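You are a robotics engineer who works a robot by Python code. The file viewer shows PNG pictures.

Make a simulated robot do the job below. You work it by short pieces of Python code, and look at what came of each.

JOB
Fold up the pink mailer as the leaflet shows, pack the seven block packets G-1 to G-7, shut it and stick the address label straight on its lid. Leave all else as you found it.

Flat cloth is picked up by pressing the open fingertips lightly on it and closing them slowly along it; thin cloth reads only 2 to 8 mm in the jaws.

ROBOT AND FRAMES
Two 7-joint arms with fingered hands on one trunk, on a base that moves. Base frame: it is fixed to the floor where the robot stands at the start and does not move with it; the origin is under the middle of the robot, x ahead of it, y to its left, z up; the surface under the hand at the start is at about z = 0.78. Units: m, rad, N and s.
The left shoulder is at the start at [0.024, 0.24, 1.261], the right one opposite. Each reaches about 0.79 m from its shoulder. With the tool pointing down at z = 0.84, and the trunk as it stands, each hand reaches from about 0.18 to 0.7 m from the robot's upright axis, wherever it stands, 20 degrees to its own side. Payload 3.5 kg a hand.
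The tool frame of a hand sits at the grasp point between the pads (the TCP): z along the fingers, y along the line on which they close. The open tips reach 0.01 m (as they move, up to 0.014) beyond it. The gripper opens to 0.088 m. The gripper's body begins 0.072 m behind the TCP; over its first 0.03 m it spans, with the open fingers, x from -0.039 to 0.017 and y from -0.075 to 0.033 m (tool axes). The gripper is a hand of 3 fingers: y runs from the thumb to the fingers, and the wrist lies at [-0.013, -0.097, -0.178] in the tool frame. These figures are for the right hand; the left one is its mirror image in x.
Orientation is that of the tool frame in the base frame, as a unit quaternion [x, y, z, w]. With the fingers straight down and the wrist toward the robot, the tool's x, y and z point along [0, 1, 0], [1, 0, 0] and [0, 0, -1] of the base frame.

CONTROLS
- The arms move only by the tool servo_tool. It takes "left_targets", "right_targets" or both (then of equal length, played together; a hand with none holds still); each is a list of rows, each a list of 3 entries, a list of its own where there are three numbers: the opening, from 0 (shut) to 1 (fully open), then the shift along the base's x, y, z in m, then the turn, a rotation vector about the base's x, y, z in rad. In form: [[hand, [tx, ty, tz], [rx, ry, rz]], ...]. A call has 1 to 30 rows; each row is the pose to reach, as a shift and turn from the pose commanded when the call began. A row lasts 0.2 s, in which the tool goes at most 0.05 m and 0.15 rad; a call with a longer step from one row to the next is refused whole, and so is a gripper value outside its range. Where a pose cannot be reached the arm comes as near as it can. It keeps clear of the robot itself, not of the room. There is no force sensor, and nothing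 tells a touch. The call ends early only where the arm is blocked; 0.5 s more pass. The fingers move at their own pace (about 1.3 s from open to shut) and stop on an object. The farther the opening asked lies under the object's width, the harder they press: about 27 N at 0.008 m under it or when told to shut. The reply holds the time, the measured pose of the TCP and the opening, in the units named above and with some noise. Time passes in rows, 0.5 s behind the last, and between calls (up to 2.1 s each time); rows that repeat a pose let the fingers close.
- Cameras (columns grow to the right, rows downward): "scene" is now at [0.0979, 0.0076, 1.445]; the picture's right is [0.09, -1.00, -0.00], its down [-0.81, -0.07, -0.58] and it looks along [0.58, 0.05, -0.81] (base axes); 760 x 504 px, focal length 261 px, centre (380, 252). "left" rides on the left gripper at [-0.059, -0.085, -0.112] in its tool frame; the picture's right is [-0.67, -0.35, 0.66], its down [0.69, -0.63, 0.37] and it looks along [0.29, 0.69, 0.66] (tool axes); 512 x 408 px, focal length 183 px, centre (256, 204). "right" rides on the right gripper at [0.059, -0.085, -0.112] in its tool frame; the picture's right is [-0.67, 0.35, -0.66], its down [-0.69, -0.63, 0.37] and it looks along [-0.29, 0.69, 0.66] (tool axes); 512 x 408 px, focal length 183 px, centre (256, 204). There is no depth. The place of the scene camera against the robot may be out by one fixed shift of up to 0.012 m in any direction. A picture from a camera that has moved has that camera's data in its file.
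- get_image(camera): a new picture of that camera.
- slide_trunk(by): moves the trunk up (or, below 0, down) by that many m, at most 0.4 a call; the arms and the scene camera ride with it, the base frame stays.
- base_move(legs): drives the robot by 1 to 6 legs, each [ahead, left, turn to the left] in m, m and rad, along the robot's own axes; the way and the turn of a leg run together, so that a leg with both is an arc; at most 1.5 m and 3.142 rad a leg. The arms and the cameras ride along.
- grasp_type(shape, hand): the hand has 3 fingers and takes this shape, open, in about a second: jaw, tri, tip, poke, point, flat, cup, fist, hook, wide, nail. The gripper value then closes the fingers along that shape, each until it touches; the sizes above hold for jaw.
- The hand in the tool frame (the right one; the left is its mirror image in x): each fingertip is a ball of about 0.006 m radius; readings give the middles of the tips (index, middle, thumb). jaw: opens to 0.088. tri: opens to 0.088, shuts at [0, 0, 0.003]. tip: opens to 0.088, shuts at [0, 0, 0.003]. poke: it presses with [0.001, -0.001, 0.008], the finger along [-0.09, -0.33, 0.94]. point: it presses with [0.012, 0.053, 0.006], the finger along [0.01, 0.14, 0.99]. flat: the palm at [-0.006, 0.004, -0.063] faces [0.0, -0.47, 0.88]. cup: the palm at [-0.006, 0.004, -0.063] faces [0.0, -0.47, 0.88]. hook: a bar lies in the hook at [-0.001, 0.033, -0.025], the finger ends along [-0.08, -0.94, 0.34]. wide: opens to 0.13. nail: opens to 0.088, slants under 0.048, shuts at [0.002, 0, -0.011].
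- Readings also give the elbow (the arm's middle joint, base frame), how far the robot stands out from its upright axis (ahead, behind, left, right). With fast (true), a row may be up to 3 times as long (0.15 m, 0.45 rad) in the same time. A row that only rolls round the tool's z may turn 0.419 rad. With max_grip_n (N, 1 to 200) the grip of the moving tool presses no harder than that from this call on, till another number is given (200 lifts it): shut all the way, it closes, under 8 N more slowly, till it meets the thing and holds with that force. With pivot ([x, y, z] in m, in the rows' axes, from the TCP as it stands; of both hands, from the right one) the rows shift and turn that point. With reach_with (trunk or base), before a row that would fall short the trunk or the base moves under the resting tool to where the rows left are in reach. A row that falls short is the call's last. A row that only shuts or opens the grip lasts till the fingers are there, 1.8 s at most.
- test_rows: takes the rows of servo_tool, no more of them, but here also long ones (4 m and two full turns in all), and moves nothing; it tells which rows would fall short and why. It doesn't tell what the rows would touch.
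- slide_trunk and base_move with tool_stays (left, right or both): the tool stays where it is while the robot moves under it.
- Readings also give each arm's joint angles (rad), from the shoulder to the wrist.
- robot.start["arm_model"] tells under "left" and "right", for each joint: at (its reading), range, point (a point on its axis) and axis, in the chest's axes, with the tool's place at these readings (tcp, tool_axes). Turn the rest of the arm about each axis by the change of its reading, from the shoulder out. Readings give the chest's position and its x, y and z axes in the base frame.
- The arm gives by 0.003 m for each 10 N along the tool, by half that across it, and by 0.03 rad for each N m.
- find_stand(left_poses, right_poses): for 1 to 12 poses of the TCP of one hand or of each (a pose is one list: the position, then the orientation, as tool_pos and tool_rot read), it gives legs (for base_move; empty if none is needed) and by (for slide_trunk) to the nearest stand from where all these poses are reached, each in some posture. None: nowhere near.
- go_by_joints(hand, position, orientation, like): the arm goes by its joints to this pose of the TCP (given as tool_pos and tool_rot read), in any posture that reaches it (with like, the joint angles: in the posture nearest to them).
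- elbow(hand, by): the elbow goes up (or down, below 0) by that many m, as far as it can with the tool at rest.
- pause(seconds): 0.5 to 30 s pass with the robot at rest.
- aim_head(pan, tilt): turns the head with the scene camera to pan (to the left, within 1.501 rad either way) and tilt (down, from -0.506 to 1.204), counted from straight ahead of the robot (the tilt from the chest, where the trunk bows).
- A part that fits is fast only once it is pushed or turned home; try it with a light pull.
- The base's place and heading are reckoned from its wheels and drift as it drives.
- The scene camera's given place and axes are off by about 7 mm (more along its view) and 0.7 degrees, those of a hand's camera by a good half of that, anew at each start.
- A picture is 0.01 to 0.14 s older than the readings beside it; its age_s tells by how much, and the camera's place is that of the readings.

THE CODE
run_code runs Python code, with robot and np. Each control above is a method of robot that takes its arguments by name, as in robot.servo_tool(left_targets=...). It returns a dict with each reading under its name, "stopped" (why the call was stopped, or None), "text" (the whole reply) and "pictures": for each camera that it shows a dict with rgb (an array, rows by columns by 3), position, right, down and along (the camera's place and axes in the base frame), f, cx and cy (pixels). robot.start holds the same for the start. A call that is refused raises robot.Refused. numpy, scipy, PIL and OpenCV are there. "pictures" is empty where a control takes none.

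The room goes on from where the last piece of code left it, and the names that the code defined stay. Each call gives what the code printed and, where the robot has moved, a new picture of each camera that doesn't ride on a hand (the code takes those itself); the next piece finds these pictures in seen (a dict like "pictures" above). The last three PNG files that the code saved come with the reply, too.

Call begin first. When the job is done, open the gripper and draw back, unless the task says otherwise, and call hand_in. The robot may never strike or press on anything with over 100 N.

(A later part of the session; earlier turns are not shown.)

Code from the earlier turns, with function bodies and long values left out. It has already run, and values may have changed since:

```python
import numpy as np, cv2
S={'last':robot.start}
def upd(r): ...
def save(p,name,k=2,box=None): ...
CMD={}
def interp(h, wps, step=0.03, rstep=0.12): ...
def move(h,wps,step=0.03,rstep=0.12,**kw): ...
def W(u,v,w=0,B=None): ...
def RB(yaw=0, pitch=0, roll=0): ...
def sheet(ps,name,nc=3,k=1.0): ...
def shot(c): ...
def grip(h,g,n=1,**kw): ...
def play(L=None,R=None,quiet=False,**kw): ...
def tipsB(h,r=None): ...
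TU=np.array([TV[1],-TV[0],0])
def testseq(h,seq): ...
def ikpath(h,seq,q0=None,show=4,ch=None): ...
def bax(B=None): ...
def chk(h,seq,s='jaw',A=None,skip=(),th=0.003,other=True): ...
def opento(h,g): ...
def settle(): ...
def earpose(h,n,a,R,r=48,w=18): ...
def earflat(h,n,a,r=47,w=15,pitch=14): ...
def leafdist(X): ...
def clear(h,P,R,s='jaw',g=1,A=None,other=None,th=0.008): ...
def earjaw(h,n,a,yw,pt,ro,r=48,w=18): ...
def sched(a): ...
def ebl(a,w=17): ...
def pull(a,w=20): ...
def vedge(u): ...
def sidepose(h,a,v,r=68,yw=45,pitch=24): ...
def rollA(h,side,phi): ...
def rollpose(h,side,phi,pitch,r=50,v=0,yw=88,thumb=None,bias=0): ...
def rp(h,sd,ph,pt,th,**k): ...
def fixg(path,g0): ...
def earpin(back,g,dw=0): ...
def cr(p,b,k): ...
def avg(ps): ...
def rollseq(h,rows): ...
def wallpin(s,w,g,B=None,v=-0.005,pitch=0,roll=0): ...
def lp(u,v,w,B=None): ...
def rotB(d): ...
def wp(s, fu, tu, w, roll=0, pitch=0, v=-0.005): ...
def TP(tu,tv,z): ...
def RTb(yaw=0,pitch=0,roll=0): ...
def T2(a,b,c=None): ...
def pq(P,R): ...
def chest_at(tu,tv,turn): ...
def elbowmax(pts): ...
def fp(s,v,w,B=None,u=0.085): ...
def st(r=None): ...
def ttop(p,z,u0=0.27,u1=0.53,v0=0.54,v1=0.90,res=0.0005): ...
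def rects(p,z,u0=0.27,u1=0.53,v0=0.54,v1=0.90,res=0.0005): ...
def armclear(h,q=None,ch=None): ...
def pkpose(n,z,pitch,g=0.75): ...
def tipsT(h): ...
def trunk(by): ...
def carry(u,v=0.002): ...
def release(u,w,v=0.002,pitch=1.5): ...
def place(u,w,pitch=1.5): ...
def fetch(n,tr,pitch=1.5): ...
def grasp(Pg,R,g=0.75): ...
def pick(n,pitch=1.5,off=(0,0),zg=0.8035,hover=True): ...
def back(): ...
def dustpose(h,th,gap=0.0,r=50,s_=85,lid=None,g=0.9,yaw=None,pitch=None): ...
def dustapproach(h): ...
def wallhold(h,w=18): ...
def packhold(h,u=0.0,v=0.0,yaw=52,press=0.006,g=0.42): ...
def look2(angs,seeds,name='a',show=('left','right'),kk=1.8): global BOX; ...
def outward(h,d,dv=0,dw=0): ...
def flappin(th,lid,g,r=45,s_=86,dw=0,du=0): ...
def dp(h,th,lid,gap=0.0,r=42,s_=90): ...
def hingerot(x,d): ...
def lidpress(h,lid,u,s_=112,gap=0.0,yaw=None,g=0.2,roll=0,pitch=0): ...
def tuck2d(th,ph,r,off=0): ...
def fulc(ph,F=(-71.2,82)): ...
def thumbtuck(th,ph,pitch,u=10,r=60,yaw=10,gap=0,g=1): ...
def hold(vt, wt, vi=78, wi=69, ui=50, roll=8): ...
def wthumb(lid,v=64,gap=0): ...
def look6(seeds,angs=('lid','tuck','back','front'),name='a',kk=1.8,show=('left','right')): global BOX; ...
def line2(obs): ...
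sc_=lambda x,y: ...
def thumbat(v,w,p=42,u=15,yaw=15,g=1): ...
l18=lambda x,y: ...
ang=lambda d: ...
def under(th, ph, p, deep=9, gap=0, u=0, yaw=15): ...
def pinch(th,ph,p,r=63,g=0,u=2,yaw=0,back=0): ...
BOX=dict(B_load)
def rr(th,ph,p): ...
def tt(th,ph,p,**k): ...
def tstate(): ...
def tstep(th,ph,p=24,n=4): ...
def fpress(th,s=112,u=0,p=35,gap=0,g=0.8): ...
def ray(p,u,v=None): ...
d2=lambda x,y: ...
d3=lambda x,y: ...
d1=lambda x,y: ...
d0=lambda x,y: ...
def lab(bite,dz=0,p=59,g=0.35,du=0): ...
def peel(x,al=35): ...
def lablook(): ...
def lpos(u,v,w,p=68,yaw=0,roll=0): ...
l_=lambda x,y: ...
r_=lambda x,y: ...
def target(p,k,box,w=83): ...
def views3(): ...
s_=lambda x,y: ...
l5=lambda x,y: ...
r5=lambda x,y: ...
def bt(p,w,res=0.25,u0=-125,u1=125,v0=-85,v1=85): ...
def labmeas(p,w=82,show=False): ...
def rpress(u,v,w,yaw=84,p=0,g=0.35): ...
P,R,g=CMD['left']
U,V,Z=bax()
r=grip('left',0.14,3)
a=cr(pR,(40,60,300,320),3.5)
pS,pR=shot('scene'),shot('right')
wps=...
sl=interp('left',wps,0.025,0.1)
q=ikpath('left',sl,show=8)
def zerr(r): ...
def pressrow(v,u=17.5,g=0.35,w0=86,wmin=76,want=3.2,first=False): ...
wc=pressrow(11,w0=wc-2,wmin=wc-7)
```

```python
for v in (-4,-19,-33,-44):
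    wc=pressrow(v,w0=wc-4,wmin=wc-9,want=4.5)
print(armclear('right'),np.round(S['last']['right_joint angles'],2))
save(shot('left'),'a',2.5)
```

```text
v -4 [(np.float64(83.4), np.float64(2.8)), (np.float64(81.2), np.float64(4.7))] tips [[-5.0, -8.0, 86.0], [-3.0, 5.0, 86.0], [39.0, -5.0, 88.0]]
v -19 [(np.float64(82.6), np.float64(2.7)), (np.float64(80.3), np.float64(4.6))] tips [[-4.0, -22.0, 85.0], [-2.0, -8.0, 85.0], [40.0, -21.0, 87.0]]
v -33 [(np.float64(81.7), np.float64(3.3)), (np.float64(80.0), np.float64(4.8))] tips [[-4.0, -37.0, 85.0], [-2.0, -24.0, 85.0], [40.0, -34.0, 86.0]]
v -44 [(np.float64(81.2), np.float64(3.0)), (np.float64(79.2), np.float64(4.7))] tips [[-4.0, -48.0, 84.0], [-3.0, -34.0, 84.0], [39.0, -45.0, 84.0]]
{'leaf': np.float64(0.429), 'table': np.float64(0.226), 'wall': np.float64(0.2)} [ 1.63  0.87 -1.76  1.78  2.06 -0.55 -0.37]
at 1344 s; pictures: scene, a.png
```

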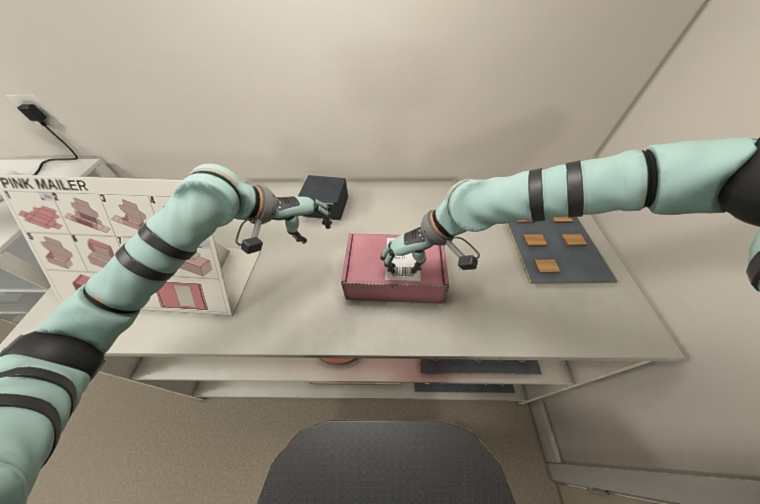

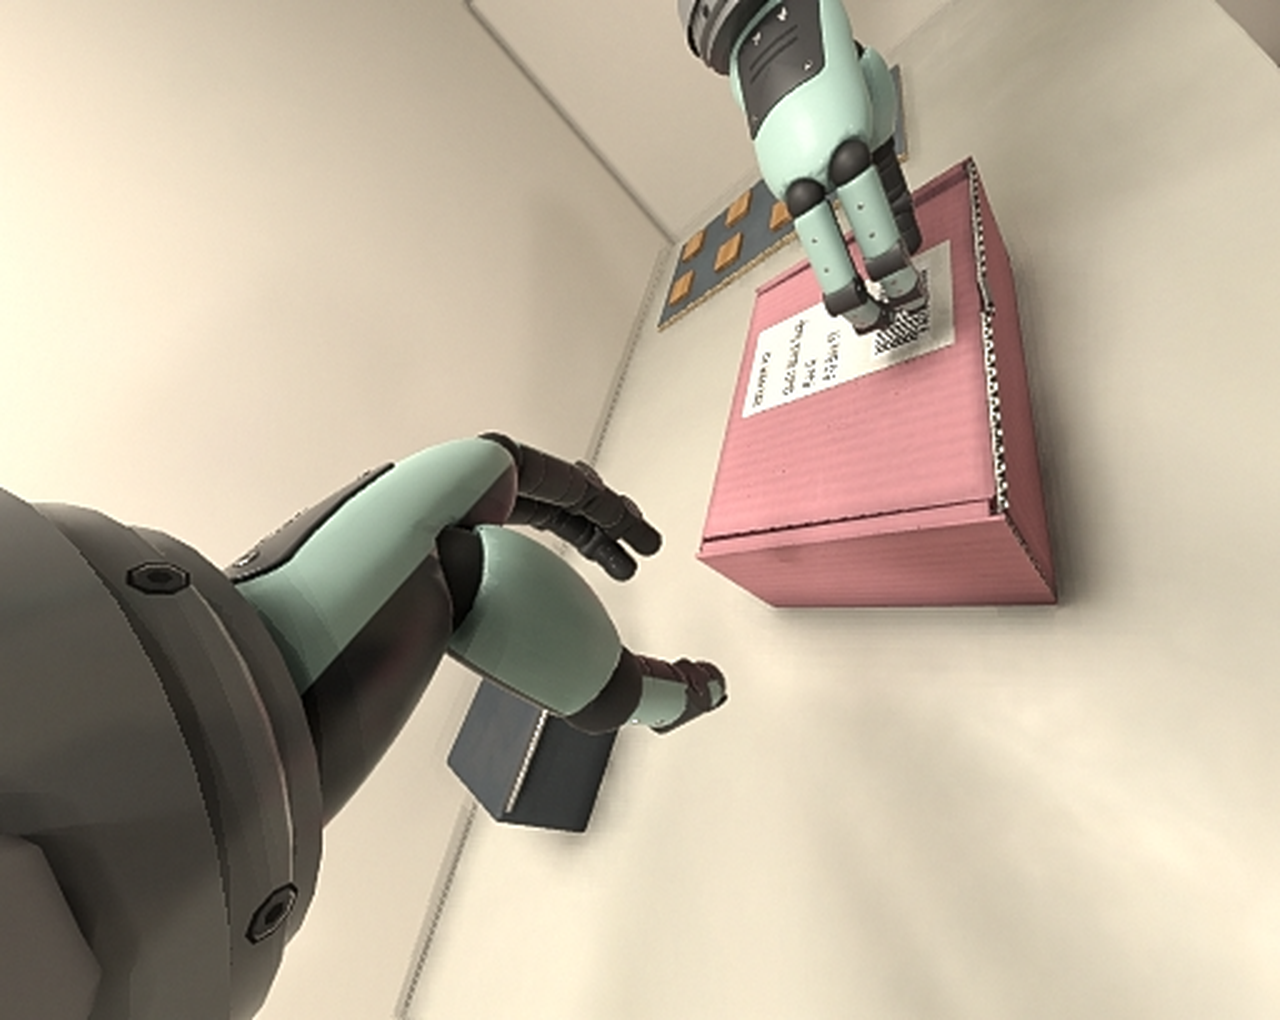

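```python
def wcon(v): return 84.3+(v+44)/90*2.6
grip('right',0.55,2)
for v in (-47,-28,-10,8,27,46):
    pressrow(v,u=18,g=0.55,w0=wcon(v)-4.5,wmin=wcon(v)-7,want=4.2)
grip('right',0.15,3)
for v in (46,34,18,0,-16,-32,-47):
    pressrow(v,u=18,g=0.15,w0=wcon(v)-4.5,wmin=wcon(v)-7,want=4.2)
print(S['last']['right_fingertips']); save(shot('left'),'a',2.5)
```

```text
v -47 [(79.7, np.float64(4.0)), (78.7, np.float64(5.0))] tips [[-11.0, -51.0, 84.0], [-10.0, -37.0, 84.0], [51.0, -49.0, 83.0]]
v -28 [(80.3, np.float64(4.4))] tips [[-9.0, -32.0, 85.0], [-9.0, -18.0, 85.0], [52.0, -29.0, 85.0]]
v -10 [(80.8, np.float64(5.1))] tips [[-12.0, -13.0, 86.0], [-11.0, 0.0, 86.0], [49.0, -11.0, 86.0]]
v 8 [(81.3, np.float64(4.6))] tips [[-11.0, 4.0, 86.0], [-11.0, 18.0, 86.0], [51.0, 6.0, 87.0]]
v 27 [(81.9, np.float64(4.7))] tips [[-13.0, 23.0, 87.0], [-11.0, 36.0, 87.0], [49.0, 26.0, 88.0]]
v 46 [(82.4, np.float64(4.0)), (81.4, np.float64(4.9))] tips [[-10.0, 43.0, 87.0], [-10.0, 57.0, 86.0], [50.0, 44.0, 87.0]]
v 46 [(82.4, np.float64(6.3))] tips [[8.0, 42.0, 89.0], [8.0, 56.0, 89.0], [33.0, 46.0, 90.0]]
v 34 [(82.1, np.float64(3.8)), (81.1, np.float64(4.5))] tips [[8.0, 30.0, 86.0], [8.0, 44.0, 86.0], [32.0, 33.0, 85.0]]
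v 18 [(81.6, np.float64(4.6))] tips [[8.0, 14.0, 86.0], [8.0, 28.0, 85.0], [33.0, 17.0, 87.0]]
v 0 [(81.1, np.float64(4.9))] tips [[6.0, -4.0, 86.0], [6.0, 10.0, 86.0], [32.0, -1.0, 86.0]]
v -16 [(80.6, np.float64(5.1))] tips [[7.0, -20.0, 85.0], [8.0, -7.0, 85.0], [33.0, -17.0, 86.0]]
v -32 [(80.1, np.float64(4.1)), (79.1, np.float64(5.2))] tips [[6.0, -35.0, 85.0], [6.0, -21.0, 85.0], [32.0, -31.0, 86.0]]
v -47 [(79.7, np.float64(4.9))] tips [[7.0, -51.0, 84.0], [8.0, -37.0, 84.0], [33.0, -48.0, 85.0]]
[[0.0048, 0.0117, 0.003], [-0.0091, 0.0127, 0.0029], [-0.0007, -0.0135, 0.002]]
at 1385 s; pictures: scene, a.png
```

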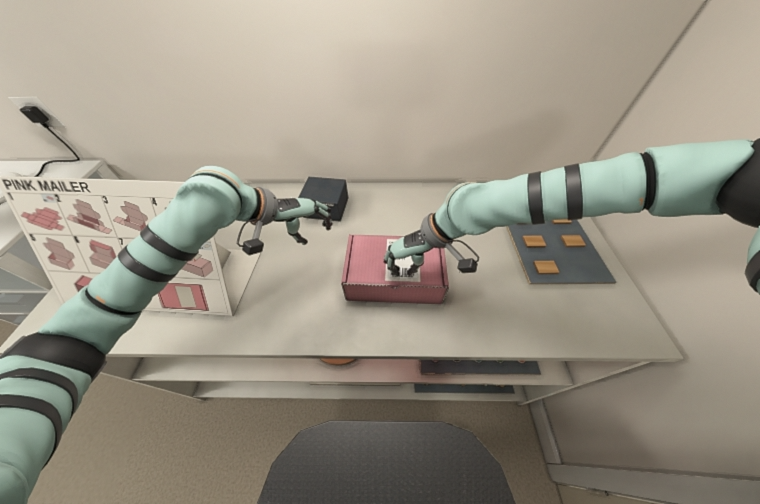

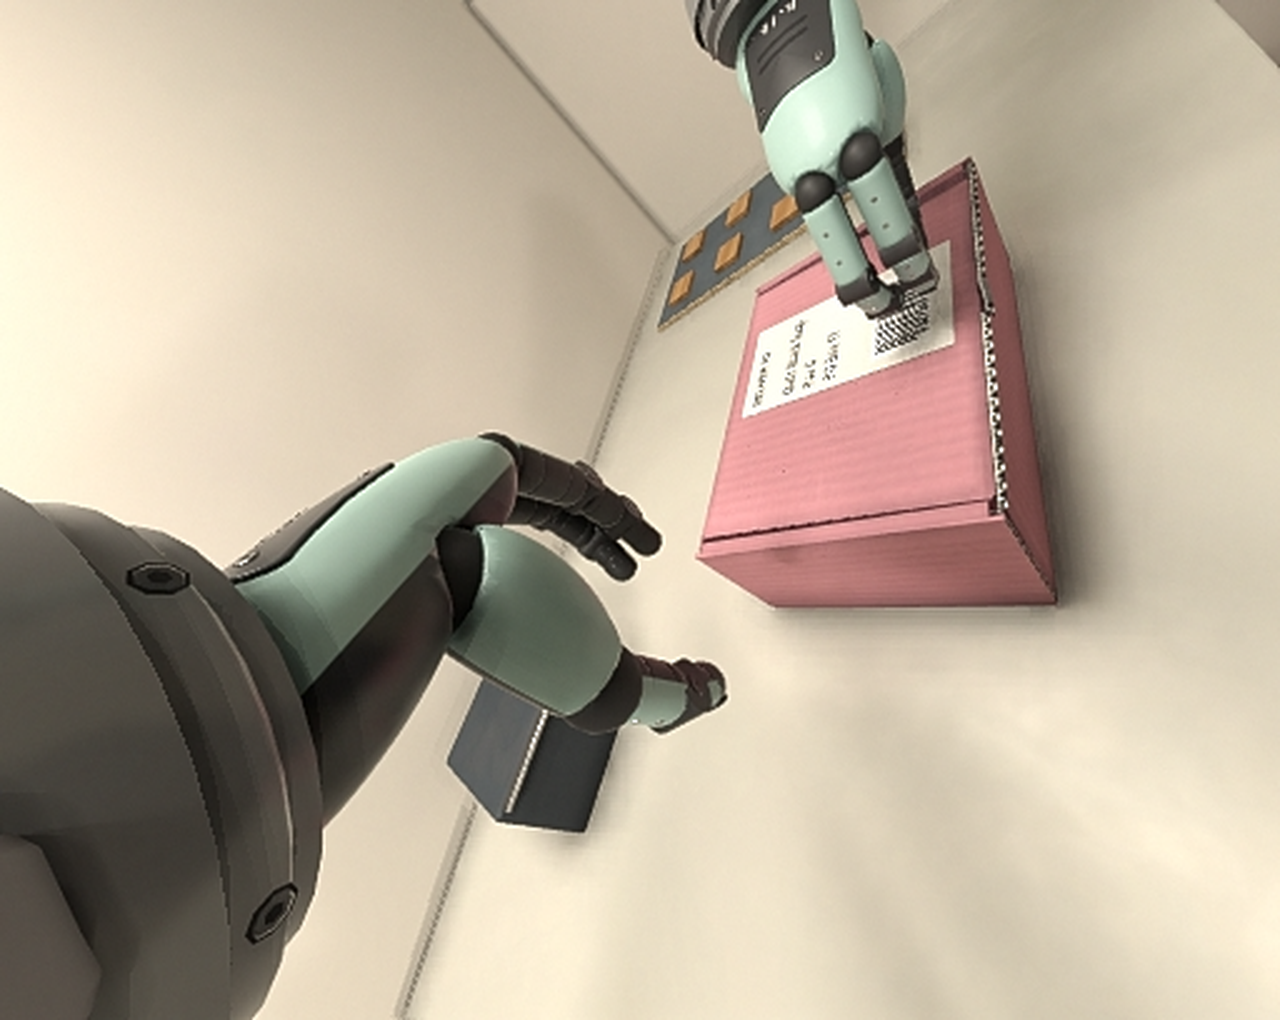

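```python
sr=interp('right',[rpress(30,-40,135,g=0.5),(W(0.13,0.0,0.19),RB(72,8),1.0),(W(0.17,0.01,0.20),RB(68,8),1.0)],0.025,0.1)
P,R,g=CMD['left']; sl=interp('left',[(P+[0,0,0.04]-0.01*TU,R,1.0)],0.02,0.1)
q=ikpath('right',sr); print(armclear('right',q))
if testseq('right',sr) and testseq('left',sl):
    play(L=sl,R=sr); st(); print(armclear('left'),armclear('right'))
    pa=avg([shot('scene') for _ in range(3)]); la=shot('left')
    upd(robot.pause(seconds=20))
    ps={c:avg([shot(c) for _ in range(4)]) for c in ('scene','left','right')}; S['ps']=ps
    print('change in left picture over 20 s',np.abs(ps['left']['rgb'].astype(float)-la['rgb']).mean().round(2))
    for c in ps: print(c,labmeas(ps[c],81))
    sheet([bt(ps[c],80.5) for c in ('scene','left')],'a',1); save(ps['left'],'b',2.5); save(ps['right'],'c',2.5)
```

```text
0 [ 1.65  0.9  -1.77  1.8   2.06 -0.55 -0.33] err 0.0 elbow [0.304 0.411 1.212] wrist [0.075 0.524 1.08 ]
   2 [ 1.67  1.02 -1.74  1.85  2.11 -0.57 -0.34] err 0.0 elbow [0.331 0.395 1.227] wrist [0.106 0.528 1.107]
   5 [ 1.6   1.22 -1.64  1.86  2.25 -0.6  -0.47] err 0.0 elbow [0.381 0.355 1.228] wrist [0.179 0.533 1.129]
   8 [ 1.55  1.37 -1.58  1.84  2.37 -0.66 -0.56] err 0.0 elbow [0.41  0.321 1.232] wrist [0.24  0.536 1.146]
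   max err mm 0.0
{'leaf': np.float64(0.606), 'table': np.float64(0.309), 'wall': np.float64(0.087)}
test right : every row is in reach
test left : every row is in reach
t=1388.0 stop=None
  l pos=[0.6109 0.1175 0.9719] err(mm)=[-1.8 -2.  -1.4] rerr=[-0.001 -0.001  0.004] w=0.0841
  r pos=[ 0.5422 -0.223   0.9856] err(mm)=[0.4 0.2 2.3] rerr=[ 0.004 -0.001  0.003] w=0.0882
   elbows [-0.494  0.302  1.027] [0.412 0.315 1.233] out [0.566, 0.241, 0.512, 0.552] chest [-0.06   0.078  1.17 ] qR [ 1.55  1.38 -1.57  1.85  2.38 -0.66 -0.56]
{'leaf': np.float64(0.11), 'table': np.float64(0.178), 'wall': np.float64(0.797)} {'leaf': np.float64(0.607), 'table': np.float64(0.313), 'wall': np.float64(0.084)}
change in left picture over 20 s 6.22
scene {'far': (np.float64(0.34), np.float64(59.4)), 'back': (np.float64(0.06), np.float64(70.4)), 'farcorners': [np.float64(-20.5), np.float64(55.7)]}
left {'far': (np.float64(-0.03), np.float64(58.7)), 'back': (np.float64(0.02), np.float64(70.0)), 'farcorners': [np.float64(-20.0), np.float64(56.0)]}
right {'far': (np.float64(-0.06), np.float64(58.3)), 'back': (np.float64(-0.18), np.float64(69.6)), 'farcorners': [np.float64(-22.0), np.float64(55.2)]}
at 1408 s; pictures: scene, a.png, b.png, c.png
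```

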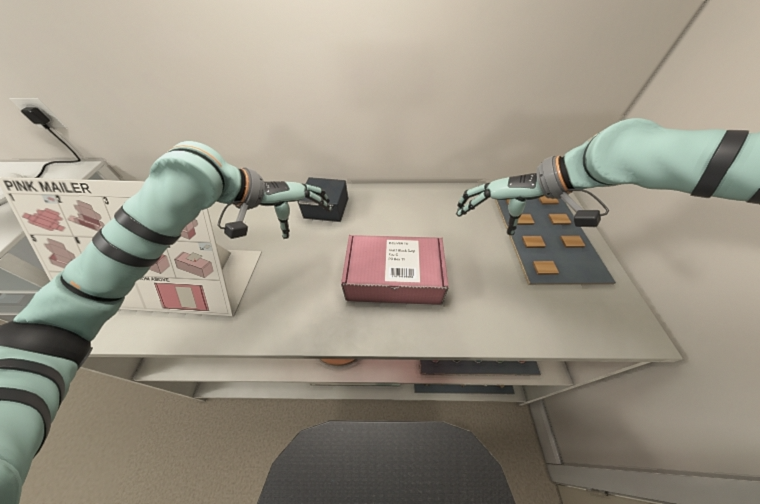

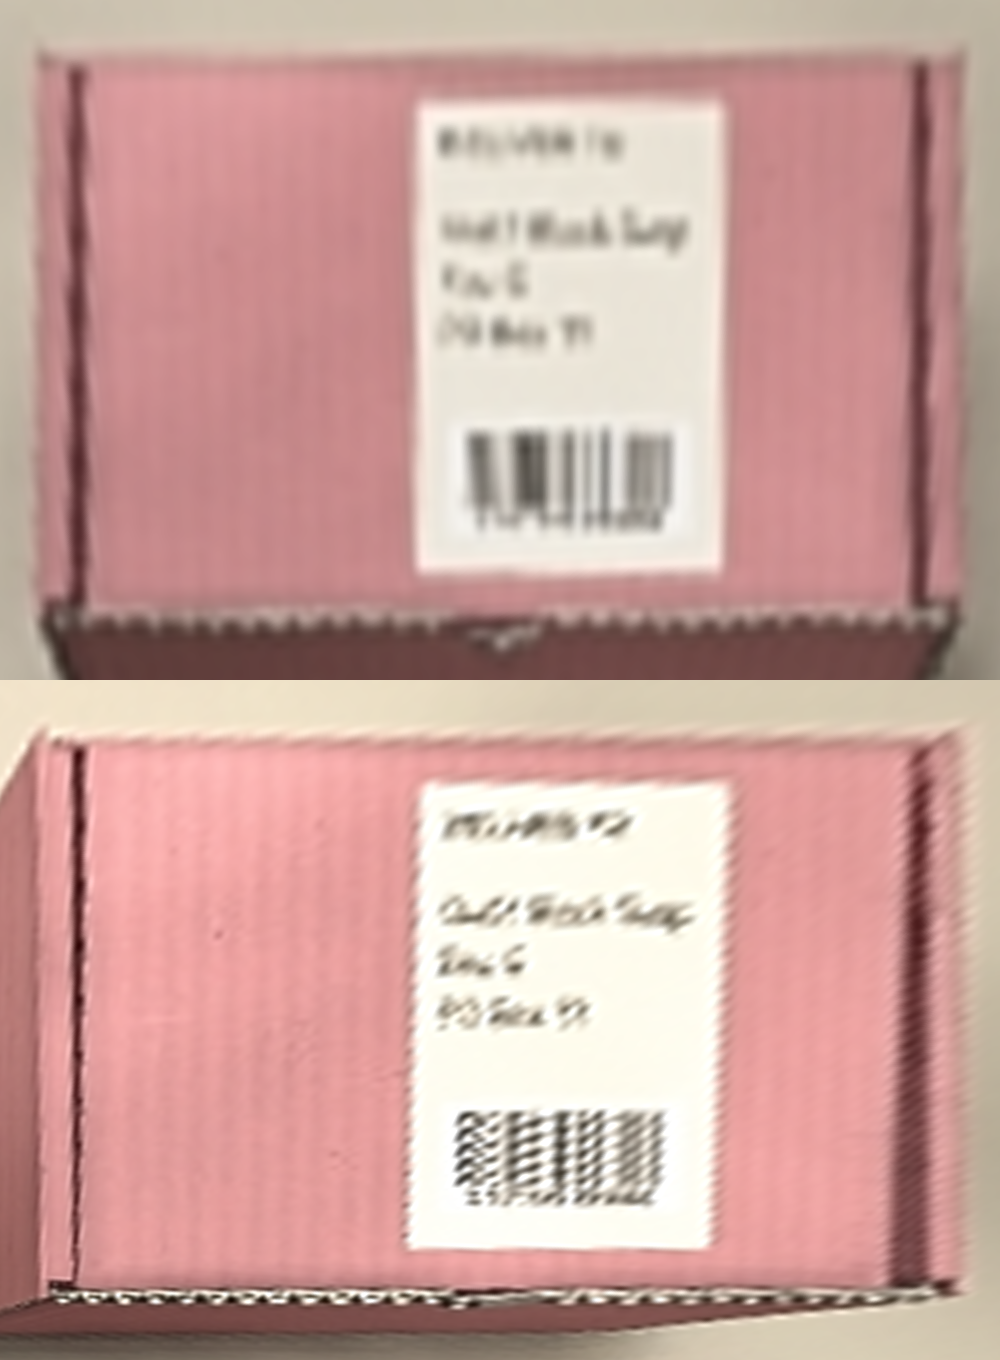

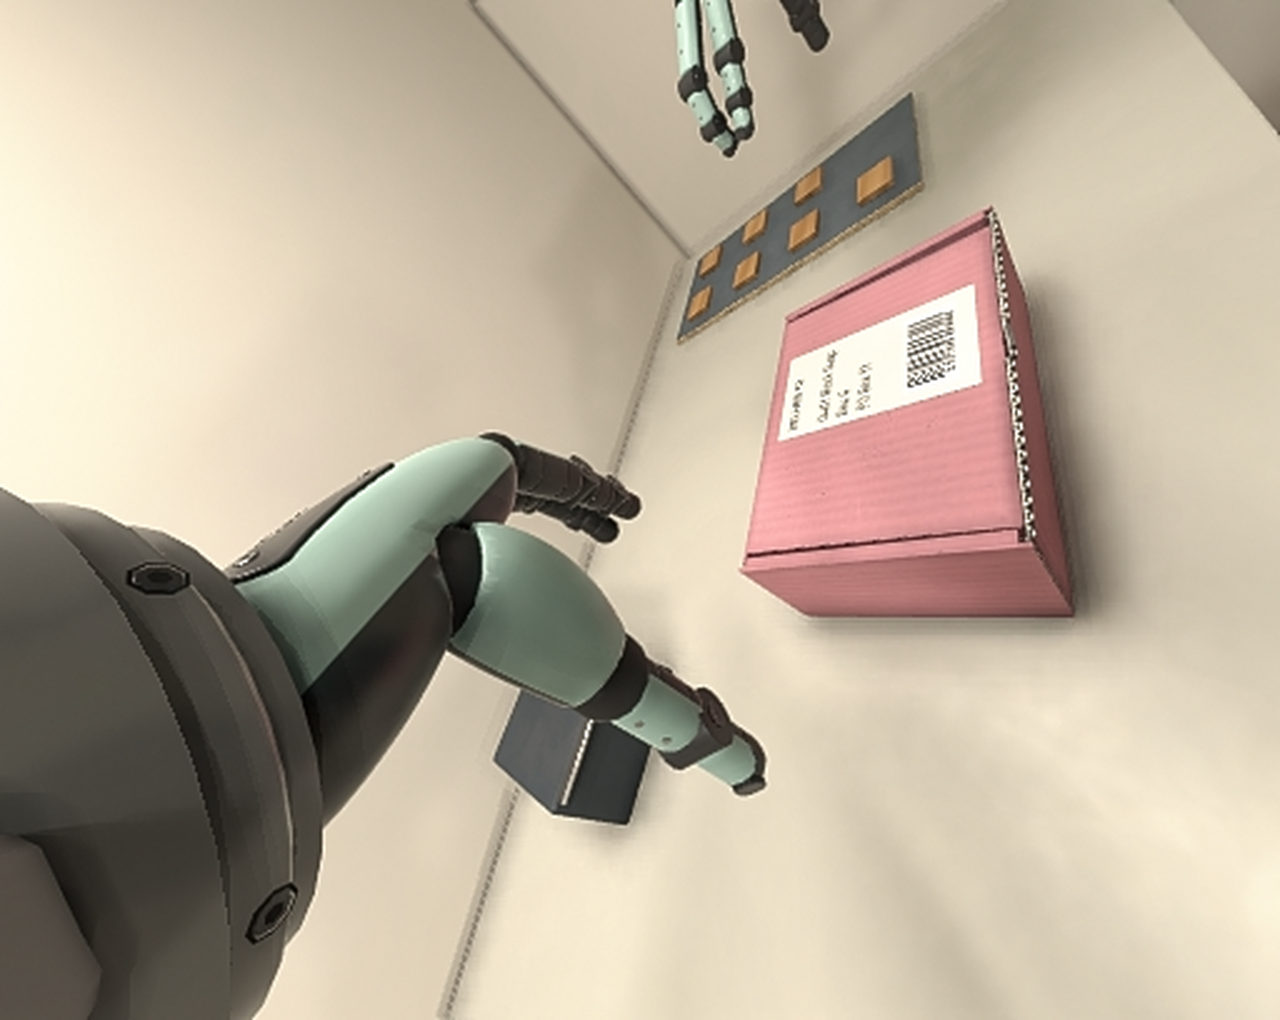

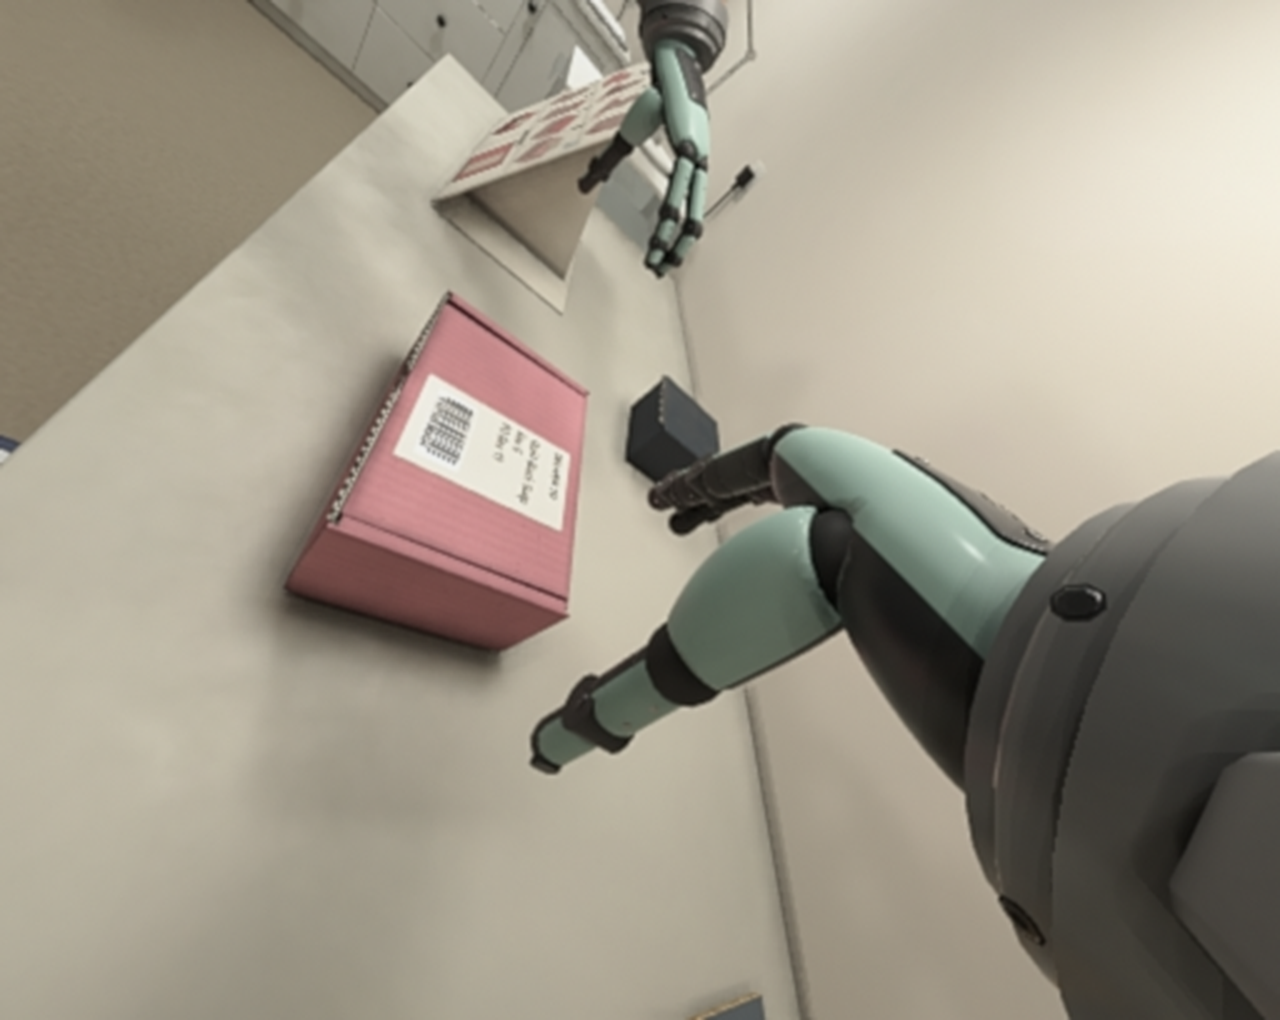

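```python
sheet([cr(la,(280,70,450,260),5),cr(ps['left'],(280,70,450,260),5)],'a',2)
p0=robot.start['pictures']['scene']
sheet([np.array(ttop(p,0.7815,-0.85,0.6,0.33,1.0,0.001)) for p in (p0,ps['scene'])],'b',1)
```

```text
at 1408 s; pictures: a.png, b.png
```

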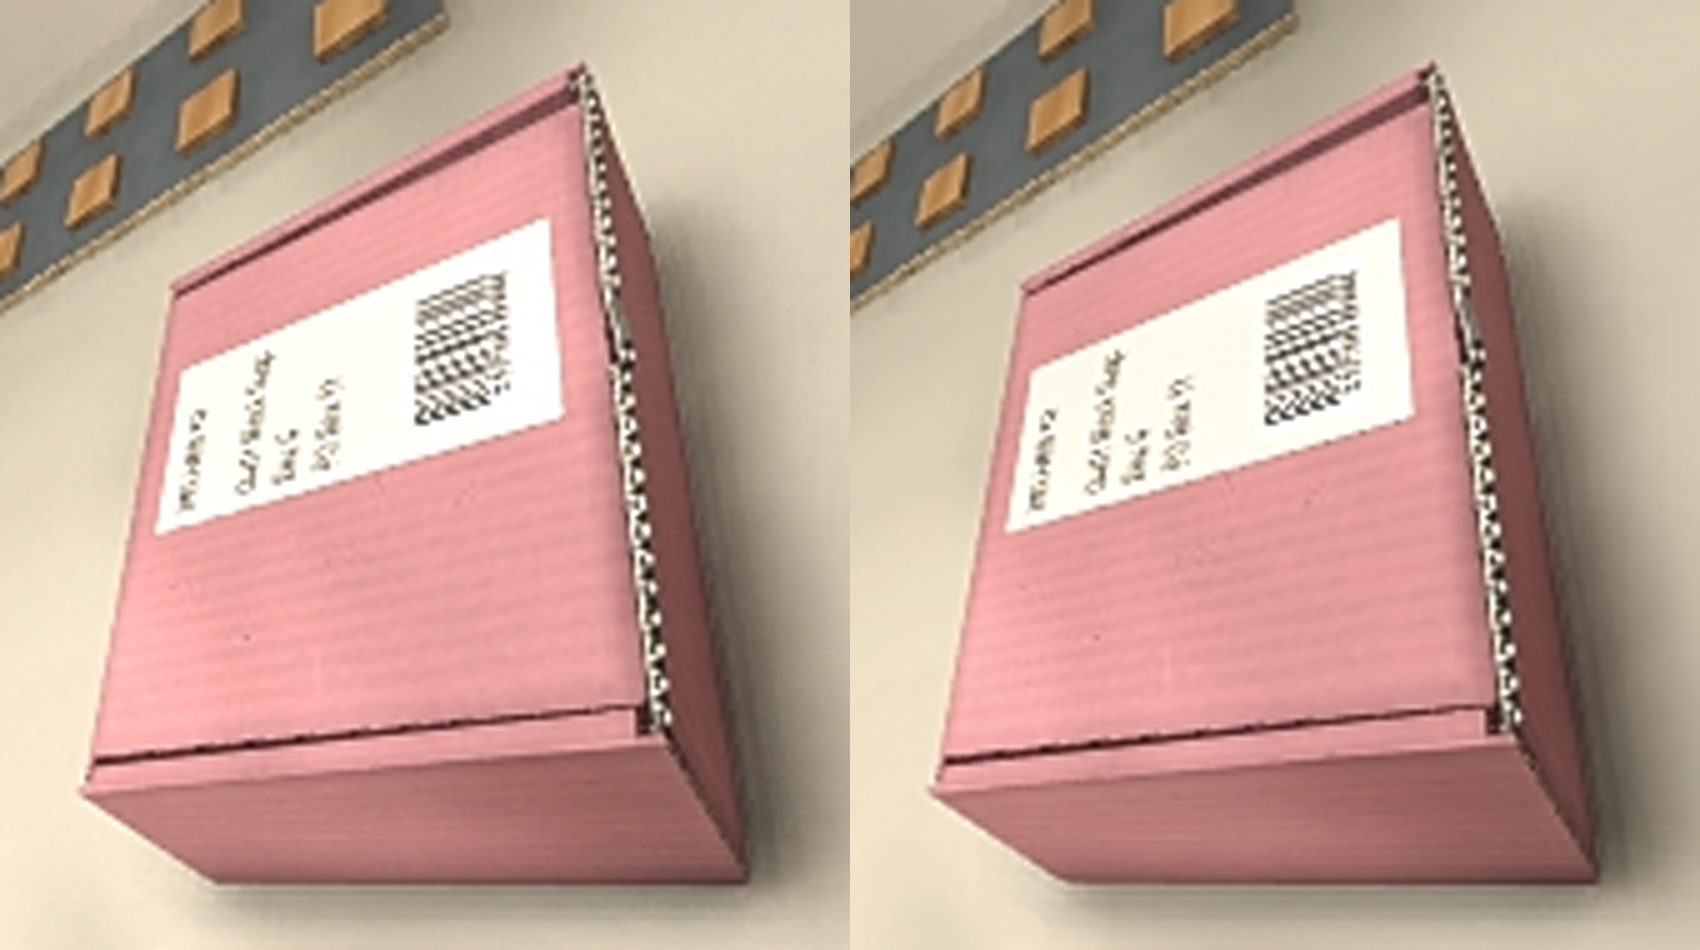

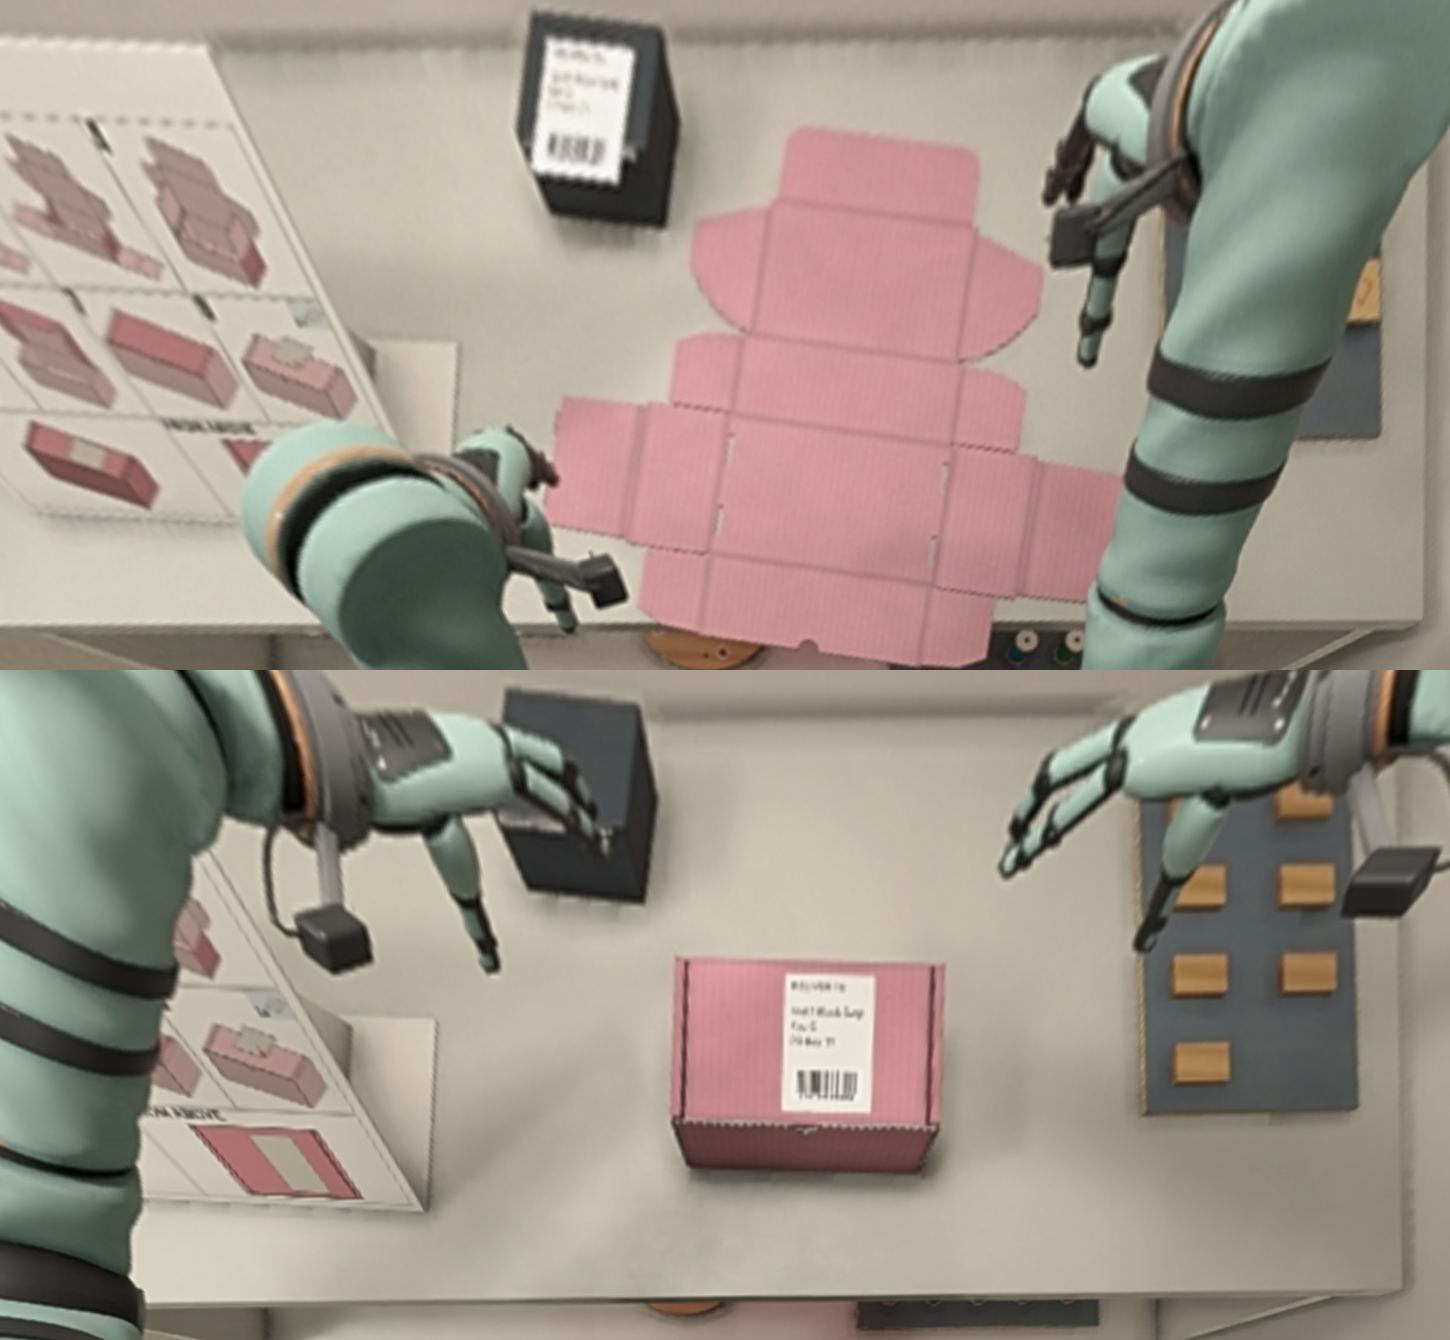

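Request:
hand_in()

```text
Handed in.
```

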